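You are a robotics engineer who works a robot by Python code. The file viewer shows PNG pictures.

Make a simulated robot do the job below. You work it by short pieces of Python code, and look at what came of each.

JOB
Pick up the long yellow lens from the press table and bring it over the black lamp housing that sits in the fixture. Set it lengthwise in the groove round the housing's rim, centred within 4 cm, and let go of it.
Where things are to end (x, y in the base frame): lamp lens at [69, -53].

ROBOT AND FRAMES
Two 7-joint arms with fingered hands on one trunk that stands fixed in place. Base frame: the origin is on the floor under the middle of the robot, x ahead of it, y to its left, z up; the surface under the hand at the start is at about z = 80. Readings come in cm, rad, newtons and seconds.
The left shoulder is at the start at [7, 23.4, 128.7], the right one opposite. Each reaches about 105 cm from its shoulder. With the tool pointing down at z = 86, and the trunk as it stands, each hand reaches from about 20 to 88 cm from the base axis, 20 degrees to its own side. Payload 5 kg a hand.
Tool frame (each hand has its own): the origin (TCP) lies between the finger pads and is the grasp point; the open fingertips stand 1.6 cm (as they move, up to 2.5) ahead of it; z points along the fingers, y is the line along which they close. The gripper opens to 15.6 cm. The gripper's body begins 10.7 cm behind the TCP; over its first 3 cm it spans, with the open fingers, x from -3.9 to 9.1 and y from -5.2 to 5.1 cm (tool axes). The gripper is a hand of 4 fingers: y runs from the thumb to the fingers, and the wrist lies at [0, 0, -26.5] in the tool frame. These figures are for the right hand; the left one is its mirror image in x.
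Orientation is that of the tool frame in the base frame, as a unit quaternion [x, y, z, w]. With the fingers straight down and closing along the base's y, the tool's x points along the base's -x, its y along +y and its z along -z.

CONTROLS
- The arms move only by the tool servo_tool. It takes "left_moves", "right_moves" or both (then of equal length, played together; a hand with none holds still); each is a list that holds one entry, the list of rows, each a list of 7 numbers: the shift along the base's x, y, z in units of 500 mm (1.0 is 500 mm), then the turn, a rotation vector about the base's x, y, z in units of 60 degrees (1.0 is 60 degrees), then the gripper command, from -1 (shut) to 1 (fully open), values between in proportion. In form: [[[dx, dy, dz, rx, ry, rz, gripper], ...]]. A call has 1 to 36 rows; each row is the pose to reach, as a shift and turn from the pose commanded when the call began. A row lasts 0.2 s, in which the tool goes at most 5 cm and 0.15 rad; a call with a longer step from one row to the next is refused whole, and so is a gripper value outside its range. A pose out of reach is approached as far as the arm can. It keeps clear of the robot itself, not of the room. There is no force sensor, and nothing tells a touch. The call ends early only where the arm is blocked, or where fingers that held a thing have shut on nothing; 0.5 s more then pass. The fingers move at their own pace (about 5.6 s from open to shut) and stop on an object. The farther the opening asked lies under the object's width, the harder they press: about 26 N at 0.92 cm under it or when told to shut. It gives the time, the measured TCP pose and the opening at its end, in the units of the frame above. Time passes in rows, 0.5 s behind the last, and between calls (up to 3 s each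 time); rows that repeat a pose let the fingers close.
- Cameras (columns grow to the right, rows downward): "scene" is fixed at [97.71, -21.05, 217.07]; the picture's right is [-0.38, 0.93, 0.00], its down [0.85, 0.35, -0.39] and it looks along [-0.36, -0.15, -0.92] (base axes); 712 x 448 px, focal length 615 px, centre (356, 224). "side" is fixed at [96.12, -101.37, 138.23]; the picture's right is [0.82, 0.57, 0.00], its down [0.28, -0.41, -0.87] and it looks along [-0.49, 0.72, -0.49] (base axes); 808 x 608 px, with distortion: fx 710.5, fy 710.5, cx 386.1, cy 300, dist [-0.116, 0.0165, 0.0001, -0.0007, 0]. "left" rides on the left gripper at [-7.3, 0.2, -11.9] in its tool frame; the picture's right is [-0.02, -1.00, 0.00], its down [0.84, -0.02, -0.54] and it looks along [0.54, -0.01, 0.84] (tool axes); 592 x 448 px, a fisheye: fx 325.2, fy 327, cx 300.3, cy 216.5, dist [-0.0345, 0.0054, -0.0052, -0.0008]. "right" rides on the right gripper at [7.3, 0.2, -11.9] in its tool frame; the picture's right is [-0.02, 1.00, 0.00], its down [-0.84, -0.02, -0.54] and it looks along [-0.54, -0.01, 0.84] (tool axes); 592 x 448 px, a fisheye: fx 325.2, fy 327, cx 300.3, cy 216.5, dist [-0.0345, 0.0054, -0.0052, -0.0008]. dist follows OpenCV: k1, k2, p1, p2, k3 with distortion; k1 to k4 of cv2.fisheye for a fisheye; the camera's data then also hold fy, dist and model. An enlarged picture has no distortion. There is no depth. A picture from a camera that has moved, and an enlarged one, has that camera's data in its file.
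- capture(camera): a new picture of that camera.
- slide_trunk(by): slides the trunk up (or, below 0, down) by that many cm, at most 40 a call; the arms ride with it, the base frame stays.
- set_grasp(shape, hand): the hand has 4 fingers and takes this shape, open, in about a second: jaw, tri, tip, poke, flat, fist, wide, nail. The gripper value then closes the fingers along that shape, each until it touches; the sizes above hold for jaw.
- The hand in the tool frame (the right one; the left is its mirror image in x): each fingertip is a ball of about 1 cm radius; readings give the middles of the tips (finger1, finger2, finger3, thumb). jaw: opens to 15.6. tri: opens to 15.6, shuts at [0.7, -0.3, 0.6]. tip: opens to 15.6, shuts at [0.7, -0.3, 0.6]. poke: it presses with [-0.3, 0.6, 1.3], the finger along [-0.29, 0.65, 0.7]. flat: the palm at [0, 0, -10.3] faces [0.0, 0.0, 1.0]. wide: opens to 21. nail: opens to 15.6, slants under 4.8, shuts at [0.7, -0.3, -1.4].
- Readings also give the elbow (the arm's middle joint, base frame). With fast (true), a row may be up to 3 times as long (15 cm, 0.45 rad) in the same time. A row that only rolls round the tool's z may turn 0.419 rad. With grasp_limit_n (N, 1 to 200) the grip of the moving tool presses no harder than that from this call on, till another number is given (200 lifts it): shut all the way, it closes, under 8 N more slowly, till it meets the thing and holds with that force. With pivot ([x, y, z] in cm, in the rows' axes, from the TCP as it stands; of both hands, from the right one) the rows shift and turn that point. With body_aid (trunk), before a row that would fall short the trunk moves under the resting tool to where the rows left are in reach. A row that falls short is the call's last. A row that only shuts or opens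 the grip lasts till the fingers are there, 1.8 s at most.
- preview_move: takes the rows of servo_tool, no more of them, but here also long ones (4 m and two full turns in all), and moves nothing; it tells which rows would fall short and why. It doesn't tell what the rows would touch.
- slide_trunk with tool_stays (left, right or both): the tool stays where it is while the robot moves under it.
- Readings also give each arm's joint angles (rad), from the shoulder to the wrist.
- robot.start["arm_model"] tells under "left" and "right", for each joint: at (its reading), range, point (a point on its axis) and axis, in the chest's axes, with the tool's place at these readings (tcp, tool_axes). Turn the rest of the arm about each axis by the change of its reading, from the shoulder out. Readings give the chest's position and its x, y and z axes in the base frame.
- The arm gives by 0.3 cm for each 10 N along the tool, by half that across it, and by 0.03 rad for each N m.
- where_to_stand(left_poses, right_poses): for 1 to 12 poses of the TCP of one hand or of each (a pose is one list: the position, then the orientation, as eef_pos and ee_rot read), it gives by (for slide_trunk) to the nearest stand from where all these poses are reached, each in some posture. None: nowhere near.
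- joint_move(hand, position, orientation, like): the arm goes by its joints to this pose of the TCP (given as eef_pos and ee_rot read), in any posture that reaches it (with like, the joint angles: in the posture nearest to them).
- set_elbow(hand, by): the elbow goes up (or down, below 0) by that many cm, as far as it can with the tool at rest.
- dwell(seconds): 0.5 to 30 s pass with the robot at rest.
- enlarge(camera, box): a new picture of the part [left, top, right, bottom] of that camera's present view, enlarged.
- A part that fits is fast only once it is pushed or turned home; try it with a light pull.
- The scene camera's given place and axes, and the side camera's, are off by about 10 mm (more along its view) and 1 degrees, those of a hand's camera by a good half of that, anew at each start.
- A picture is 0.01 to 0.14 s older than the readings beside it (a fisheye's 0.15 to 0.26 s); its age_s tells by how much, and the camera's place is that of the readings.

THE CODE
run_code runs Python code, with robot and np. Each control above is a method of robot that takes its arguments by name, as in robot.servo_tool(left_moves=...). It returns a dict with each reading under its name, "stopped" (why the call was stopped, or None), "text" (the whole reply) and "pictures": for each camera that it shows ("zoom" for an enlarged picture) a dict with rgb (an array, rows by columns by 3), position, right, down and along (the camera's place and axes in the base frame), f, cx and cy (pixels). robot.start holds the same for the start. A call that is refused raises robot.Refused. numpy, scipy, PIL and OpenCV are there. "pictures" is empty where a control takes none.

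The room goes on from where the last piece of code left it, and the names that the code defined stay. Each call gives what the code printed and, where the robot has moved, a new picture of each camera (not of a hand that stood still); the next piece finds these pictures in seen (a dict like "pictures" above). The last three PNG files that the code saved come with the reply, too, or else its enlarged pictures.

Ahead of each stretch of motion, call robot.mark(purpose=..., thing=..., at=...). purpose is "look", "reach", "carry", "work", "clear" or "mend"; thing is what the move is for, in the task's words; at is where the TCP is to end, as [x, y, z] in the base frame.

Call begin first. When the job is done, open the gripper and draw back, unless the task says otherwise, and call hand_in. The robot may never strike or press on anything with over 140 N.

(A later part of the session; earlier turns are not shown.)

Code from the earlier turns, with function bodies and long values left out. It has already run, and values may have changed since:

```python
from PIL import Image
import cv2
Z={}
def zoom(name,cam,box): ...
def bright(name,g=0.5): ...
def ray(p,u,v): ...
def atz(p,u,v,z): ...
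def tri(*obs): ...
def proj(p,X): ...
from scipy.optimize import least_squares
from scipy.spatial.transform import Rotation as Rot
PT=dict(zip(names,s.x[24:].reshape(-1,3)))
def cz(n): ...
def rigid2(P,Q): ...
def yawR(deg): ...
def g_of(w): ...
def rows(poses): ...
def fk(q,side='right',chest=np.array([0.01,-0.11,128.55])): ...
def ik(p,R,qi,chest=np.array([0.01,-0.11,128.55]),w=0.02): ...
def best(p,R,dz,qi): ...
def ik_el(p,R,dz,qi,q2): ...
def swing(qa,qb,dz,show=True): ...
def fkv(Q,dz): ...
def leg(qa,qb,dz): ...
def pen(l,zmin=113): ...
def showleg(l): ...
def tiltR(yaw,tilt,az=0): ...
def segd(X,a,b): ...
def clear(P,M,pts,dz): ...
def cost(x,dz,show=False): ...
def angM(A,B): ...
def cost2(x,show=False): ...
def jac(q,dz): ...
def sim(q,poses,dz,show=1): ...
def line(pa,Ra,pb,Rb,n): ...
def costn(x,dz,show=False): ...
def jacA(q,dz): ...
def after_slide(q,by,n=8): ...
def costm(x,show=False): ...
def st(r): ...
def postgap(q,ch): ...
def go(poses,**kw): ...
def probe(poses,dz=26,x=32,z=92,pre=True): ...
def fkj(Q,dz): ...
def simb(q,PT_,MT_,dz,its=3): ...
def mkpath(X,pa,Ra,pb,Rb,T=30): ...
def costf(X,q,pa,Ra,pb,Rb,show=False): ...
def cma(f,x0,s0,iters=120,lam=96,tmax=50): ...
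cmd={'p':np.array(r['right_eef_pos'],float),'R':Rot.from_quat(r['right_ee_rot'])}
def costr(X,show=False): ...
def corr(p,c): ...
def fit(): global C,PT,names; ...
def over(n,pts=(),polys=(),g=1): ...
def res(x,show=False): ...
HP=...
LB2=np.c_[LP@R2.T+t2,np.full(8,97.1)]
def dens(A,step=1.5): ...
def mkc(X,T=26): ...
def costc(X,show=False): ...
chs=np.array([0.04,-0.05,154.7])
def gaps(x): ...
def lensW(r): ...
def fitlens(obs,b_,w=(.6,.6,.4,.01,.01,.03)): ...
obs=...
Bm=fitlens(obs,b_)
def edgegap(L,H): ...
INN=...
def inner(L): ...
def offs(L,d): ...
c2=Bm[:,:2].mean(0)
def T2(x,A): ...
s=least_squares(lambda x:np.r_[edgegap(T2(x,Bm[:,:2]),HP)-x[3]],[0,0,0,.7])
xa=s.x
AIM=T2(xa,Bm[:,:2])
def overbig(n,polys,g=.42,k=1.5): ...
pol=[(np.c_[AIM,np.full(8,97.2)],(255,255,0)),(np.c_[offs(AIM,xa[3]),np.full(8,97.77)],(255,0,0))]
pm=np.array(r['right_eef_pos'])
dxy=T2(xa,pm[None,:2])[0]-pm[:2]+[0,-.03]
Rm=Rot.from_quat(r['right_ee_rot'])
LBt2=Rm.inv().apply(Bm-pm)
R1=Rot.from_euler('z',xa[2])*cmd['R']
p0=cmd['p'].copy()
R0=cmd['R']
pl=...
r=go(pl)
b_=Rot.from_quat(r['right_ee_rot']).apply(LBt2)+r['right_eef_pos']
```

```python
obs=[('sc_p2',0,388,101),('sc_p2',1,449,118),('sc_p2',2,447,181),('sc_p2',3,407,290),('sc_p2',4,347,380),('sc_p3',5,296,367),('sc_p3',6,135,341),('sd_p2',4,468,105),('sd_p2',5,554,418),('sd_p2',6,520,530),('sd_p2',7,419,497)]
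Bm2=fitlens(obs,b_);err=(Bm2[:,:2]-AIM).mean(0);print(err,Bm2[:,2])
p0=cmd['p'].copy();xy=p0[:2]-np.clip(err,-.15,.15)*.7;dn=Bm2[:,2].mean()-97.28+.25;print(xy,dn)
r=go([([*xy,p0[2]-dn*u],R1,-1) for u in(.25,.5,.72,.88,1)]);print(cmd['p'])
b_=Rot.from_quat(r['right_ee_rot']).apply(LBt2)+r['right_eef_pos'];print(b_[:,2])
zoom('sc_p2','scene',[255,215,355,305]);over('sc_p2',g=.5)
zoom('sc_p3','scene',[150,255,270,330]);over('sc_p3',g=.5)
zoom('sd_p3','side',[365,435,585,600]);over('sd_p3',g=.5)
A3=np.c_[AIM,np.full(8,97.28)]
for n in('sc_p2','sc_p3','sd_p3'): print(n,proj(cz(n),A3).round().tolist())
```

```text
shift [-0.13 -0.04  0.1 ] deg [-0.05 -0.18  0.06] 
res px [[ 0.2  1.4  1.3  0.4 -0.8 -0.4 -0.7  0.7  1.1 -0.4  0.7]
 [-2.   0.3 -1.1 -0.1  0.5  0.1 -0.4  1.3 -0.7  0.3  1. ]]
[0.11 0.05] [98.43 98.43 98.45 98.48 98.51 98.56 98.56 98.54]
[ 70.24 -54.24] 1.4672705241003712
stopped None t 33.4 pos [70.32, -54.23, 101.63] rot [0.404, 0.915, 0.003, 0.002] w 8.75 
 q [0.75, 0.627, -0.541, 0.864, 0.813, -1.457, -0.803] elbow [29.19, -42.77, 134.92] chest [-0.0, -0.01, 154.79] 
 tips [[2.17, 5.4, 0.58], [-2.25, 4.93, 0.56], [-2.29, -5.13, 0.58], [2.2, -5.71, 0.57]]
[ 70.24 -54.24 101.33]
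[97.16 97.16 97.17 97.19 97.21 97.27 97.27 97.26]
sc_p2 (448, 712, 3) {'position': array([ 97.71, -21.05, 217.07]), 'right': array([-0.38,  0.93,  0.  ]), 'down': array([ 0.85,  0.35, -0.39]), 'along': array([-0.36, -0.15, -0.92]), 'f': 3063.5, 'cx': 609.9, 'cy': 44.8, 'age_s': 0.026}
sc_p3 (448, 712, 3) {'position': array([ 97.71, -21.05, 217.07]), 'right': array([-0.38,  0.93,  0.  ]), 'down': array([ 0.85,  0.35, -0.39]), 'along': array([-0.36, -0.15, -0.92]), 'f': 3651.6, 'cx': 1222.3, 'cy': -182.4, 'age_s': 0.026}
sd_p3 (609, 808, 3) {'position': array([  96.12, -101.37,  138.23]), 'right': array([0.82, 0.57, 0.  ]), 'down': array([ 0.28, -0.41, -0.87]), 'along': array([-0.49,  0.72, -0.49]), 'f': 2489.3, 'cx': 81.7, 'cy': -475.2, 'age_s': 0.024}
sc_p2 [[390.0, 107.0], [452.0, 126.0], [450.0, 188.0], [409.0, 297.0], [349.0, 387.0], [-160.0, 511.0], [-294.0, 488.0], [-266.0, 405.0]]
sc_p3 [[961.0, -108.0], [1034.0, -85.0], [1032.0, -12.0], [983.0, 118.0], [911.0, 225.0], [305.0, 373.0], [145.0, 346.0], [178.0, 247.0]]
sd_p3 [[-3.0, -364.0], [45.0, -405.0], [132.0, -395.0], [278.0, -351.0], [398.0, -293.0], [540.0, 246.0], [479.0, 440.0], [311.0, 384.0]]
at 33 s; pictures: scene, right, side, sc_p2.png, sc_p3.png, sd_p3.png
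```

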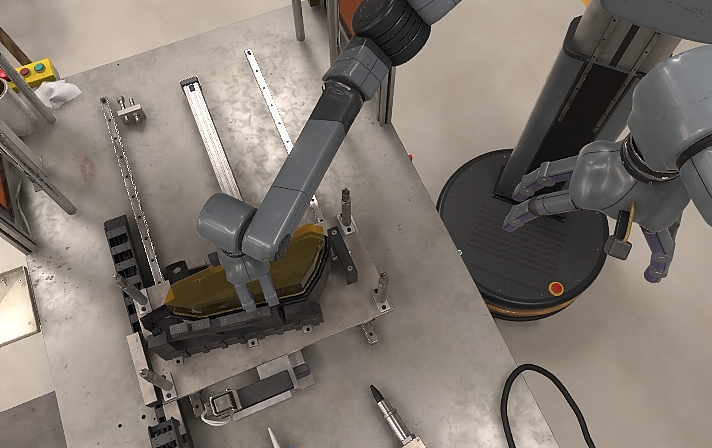

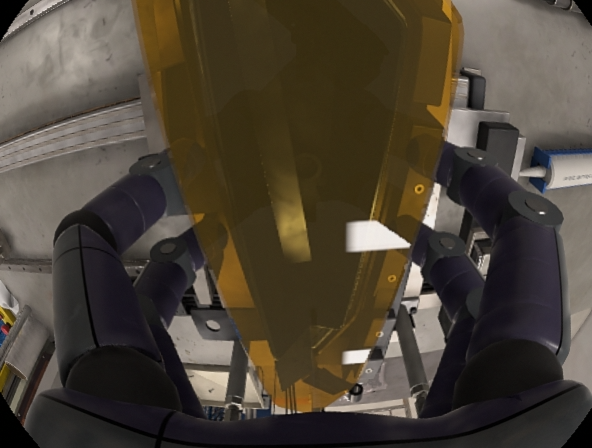

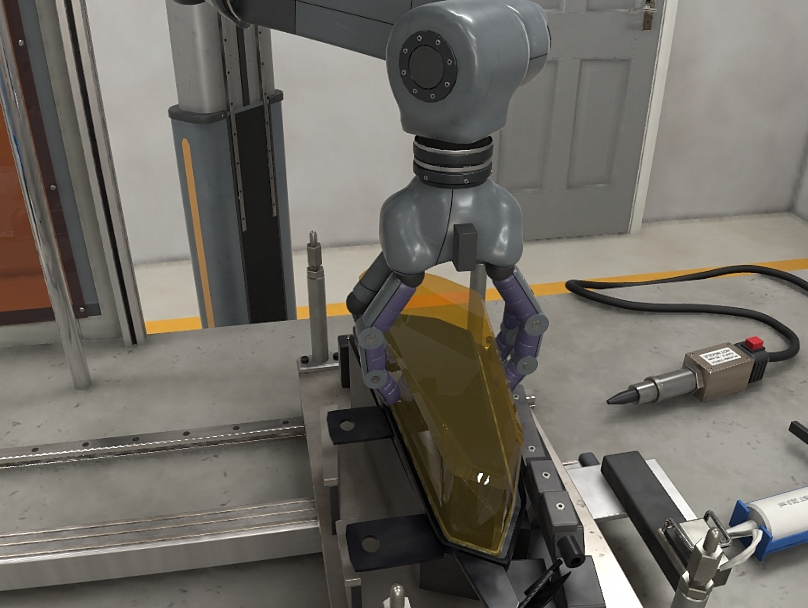

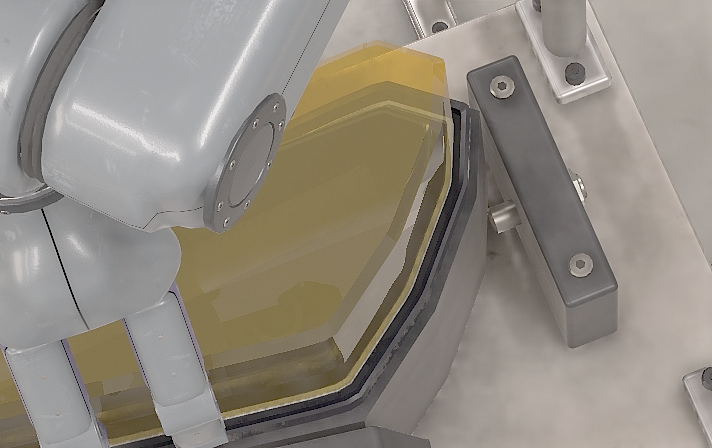

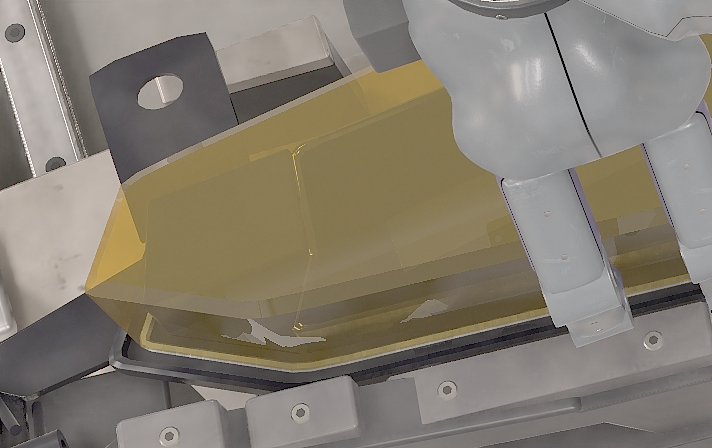

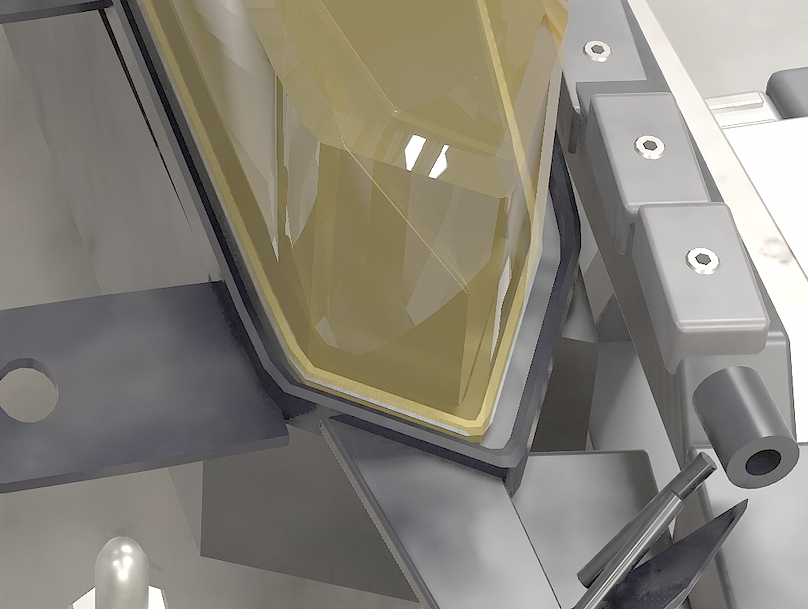

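```python
p0=cmd['p'].copy();go_=g_of(12)
pl=[(p0,R1,go_)]+[(p0+d,R1,g) for d,g in(([0,0,1],go_),([0,0,3],go_),([0.2,0.1,5.8],1),([1,0.8,8.8],1),([2,1.8,11.5],1),([2.7,2.6,13.6],1),([3,3,14.7],1))]
o=sim(np.array(r['right_joint angles']),pl,26.1,1)
g=np.array([[v for k,v in enumerate(postgap(q,chs)) if k!=1] for q in o]).min();print('gap',g)
pv=robot.preview_move(right_moves=rows(pl))['text'];print(pv)
if g>4 and o[:,5].min()>-1.76 and pv.startswith('every'):
    robot.mark(purpose='clear',thing='long yellow lens',at=[float(v) for v in pl[-1][0]])
    r=go(pl)
    zoom('sc_f','scene',[140,205,360,340]);over('sc_f',g=.5)
    zoom('sd_f1','side',[325,255,545,420]);over('sd_f1',g=.5)
    zoom('sd_f2','side',[365,435,585,600]);over('sd_f2',g=.5)
    for n in('sc_f','sd_f1','sd_f2'): print(n,proj(cz(n),A3).round().tolist())
```

```text
0 [ 70.24 -54.24 101.33] [ 0.74  0.63 -0.54  0.87  0.81 -1.45 -0.81] el [ 29.03 -42.66 134.89]
   1 [ 70.24 -54.24 102.33] [ 0.74  0.64 -0.53  0.9   0.82 -1.47 -0.8 ] el [ 28.78 -43.03 134.98]
   2 [ 70.24 -54.24 104.33] [ 0.73  0.66 -0.52  0.95  0.82 -1.52 -0.78] el [ 28.38 -43.69 135.21]
   3 [ 70.44 -54.14 107.13] [ 0.74  0.68 -0.5   1.01  0.83 -1.57 -0.76] el [ 28.22 -44.32 135.71]
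   4 [ 71.24 -53.44 110.13] [ 0.77  0.68 -0.5   1.04  0.83 -1.62 -0.75] el [ 28.79 -44.38 136.44]
   5 [ 72.24 -52.44 112.83] [ 0.82  0.67 -0.51  1.05  0.82 -1.67 -0.73] el [ 29.7  -44.09 137.23]
   6 [ 72.94 -51.64 114.93] [ 0.85  0.66 -0.51  1.05  0.82 -1.7  -0.72] el [ 30.39 -43.83 137.86]
   7 [ 73.24 -51.24 116.03] [ 0.86  0.66 -0.51  1.06  0.82 -1.72 -0.71] el [ 30.71 -43.72 138.18]
   clear [17.39 16.95 -0.24  0.47  3.77  9.   27.22 25.93 33.99 40.04]
gap 5.89
every row is in reach
right fingertips at the last pose, as now bent (base frame): [[75.8, -45.9, 115.6], [78.4, -49.5, 115.6], [71.0, -56.3, 115.5], [67.7, -53.4, 115.6]]
stopped None t 36.5 pos [73.22, -51.2, 116.21] rot [0.404, 0.915, 0.004, 0.001] w 15.61 
 q [0.866, 0.672, -0.527, 1.068, 0.841, -1.721, -0.691] elbow [30.55, -43.91, 138.59] chest [0.05, -0.05, 154.81] 
 tips [[2.23, 8.81, 0.55], [-2.21, 8.81, 0.68], [-2.19, -8.82, 0.57], [2.26, -8.77, 0.56]]
sc_f (448, 712, 3) {'position': array([ 97.71, -21.05, 217.07]), 'right': array([-0.38,  0.93,  0.  ]), 'down': array([ 0.85,  0.35, -0.39]), 'along': array([-0.36, -0.15, -0.92]), 'f': 1991.8, 'cx': 699.1, 'cy': 67.0, 'age_s': 0.039}
sd_f1 (609, 808, 3) {'position': array([  96.12, -101.37,  138.23]), 'right': array([0.82, 0.57, 0.  ]), 'down': array([ 0.28, -0.41, -0.87]), 'along': array([-0.49,  0.72, -0.49]), 'f': 2588.0, 'cx': 223.3, 'cy': 166.5, 'age_s': 0.037}
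sd_f2 (609, 808, 3) {'position': array([  96.12, -101.37,  138.23]), 'right': array([0.82, 0.57, 0.  ]), 'down': array([ 0.28, -0.41, -0.87]), 'along': array([-0.49,  0.72, -0.49]), 'f': 2489.3, 'cx': 81.7, 'cy': -475.2, 'age_s': 0.037}
sc_f [[556.0, 107.0], [597.0, 120.0], [595.0, 160.0], [569.0, 231.0], [529.0, 289.0], [199.0, 370.0], [111.0, 355.0], [129.0, 301.0]]
sd_f1 [[136.0, 282.0], [185.0, 239.0], [275.0, 250.0], [428.0, 295.0], [553.0, 356.0], [700.0, 916.0], [636.0, 1118.0], [461.0, 1059.0]]
sd_f2 [[-3.0, -364.0], [45.0, -405.0], [132.0, -395.0], [278.0, -351.0], [398.0, -293.0], [540.0, 246.0], [479.0, 440.0], [311.0, 384.0]]
at 36 s; pictures: scene, right, side, sc_f.png, sd_f1.png, sd_f2.png
```

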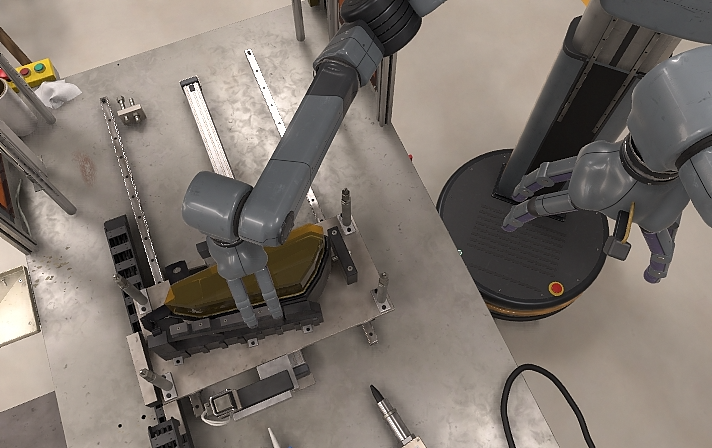

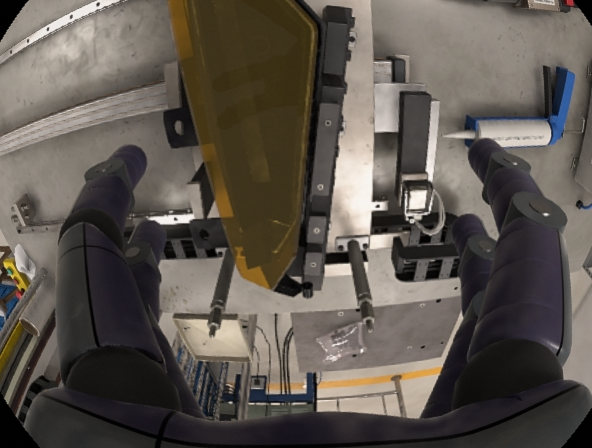

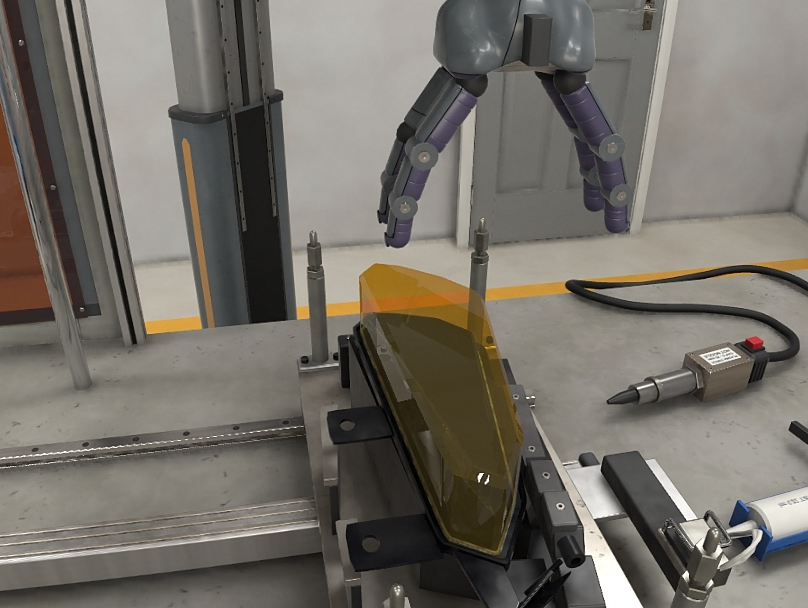

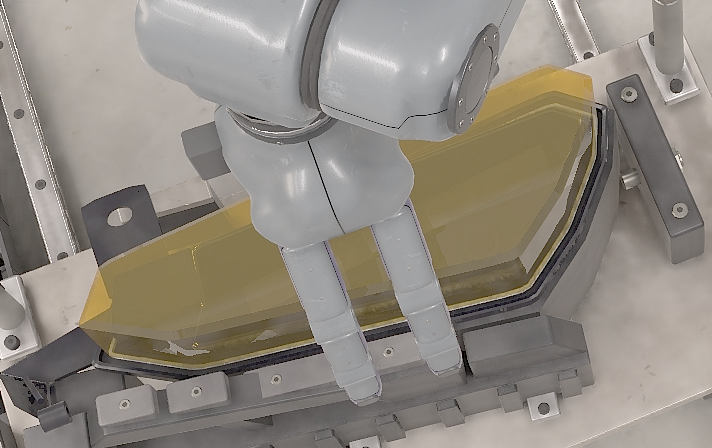

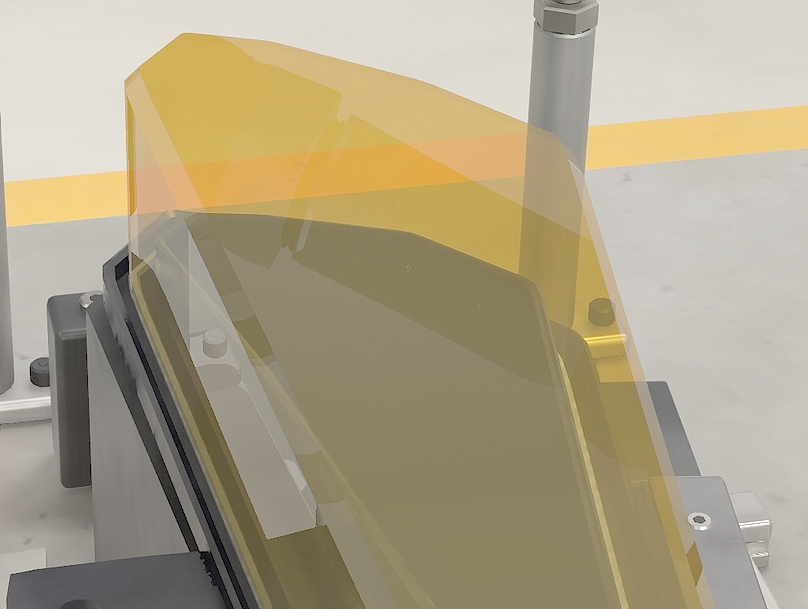

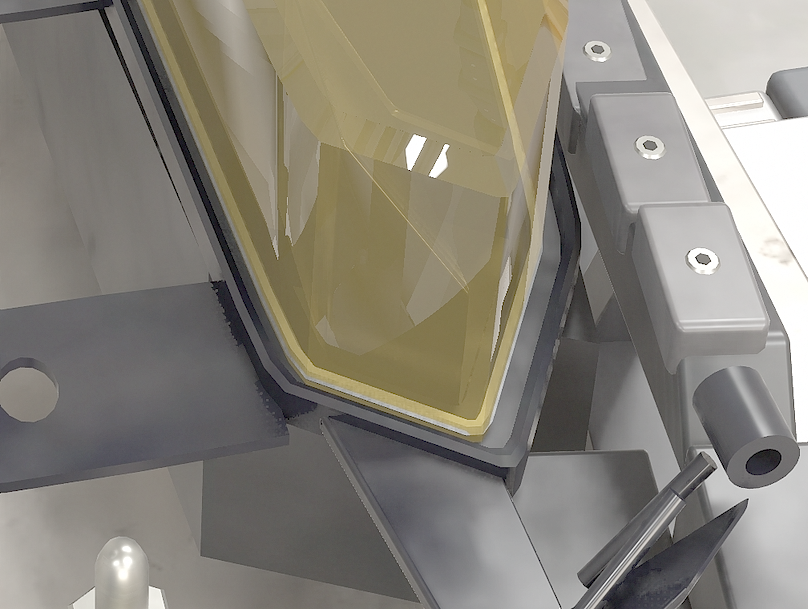

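```python
print('top',tri((cz('sd_f1'),125,80),(cz('sc_f'),551,65)),tri((cz('sd_f1'),183,33),(cz('sc_f'),592,77)),tri((cz('sd_f2'),508,197),(cz('sc_f'),79,326)))
Bf=fitlens([('sc_f',0,555,106),('sc_f',1,596,118),('sc_f',3,569,230),('sc_f',4,530,288),('sc_f',5,198,369),('sc_f',6,110,355),('sd_f2',6,479,434),('sd_f2',7,306,380),('sd_f2',5,537,243),('sd_f1',0,133,283)],A3)
print(Bf);cc=cv2.moments(Bf[:,:2].astype(np.float32));c=np.array([cc['m10'],cc['m01']])/cc['m00'];print(c,np.linalg.norm(c-[69,-53]),edgegap(Bf[:,:2],HP))
```

```text
top (array([ 56.35, -47.74, 103.86]), [0.01, 0.01]) (array([ 56.29, -44.98, 104.17]), [0.05, 0.05]) (array([ 82.15, -66.41, 103.96]), [0.0, 0.0])
shift [-0.06 -0.05  0.03] deg [-0.23 -0.17  0.08] 
res px [[ 1.   0.1 -0.6 -1.   0.1  0.9 -2.3  2.4  0.9 -0.7]
 [ 0.3  0.8 -0.4 -0.  -0.6 -1.   1.6 -0.5 -0.9 -0.2]]
[[ 56.47 -47.83  97.26]
 [ 56.27 -45.08  97.25]
 [ 58.83 -44.05  97.25]
 [ 63.86 -43.66  97.26]
 [ 68.31 -44.37  97.28]
 [ 80.78 -60.99  97.38]
 [ 82.04 -66.38  97.41]
 [ 78.58 -67.04  97.4 ]]
[ 69.47 -53.78] 0.9079560911788906 [0.63 0.65 0.58 0.55 0.58 0.89 1.04 0.95 0.91 0.57 0.7  0.83 0.61 0.66
 0.71 0.73]
at 36 s; pictures: none, as the robot has not moved
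```

Request:
hand_in()

```text
Handed in.
```

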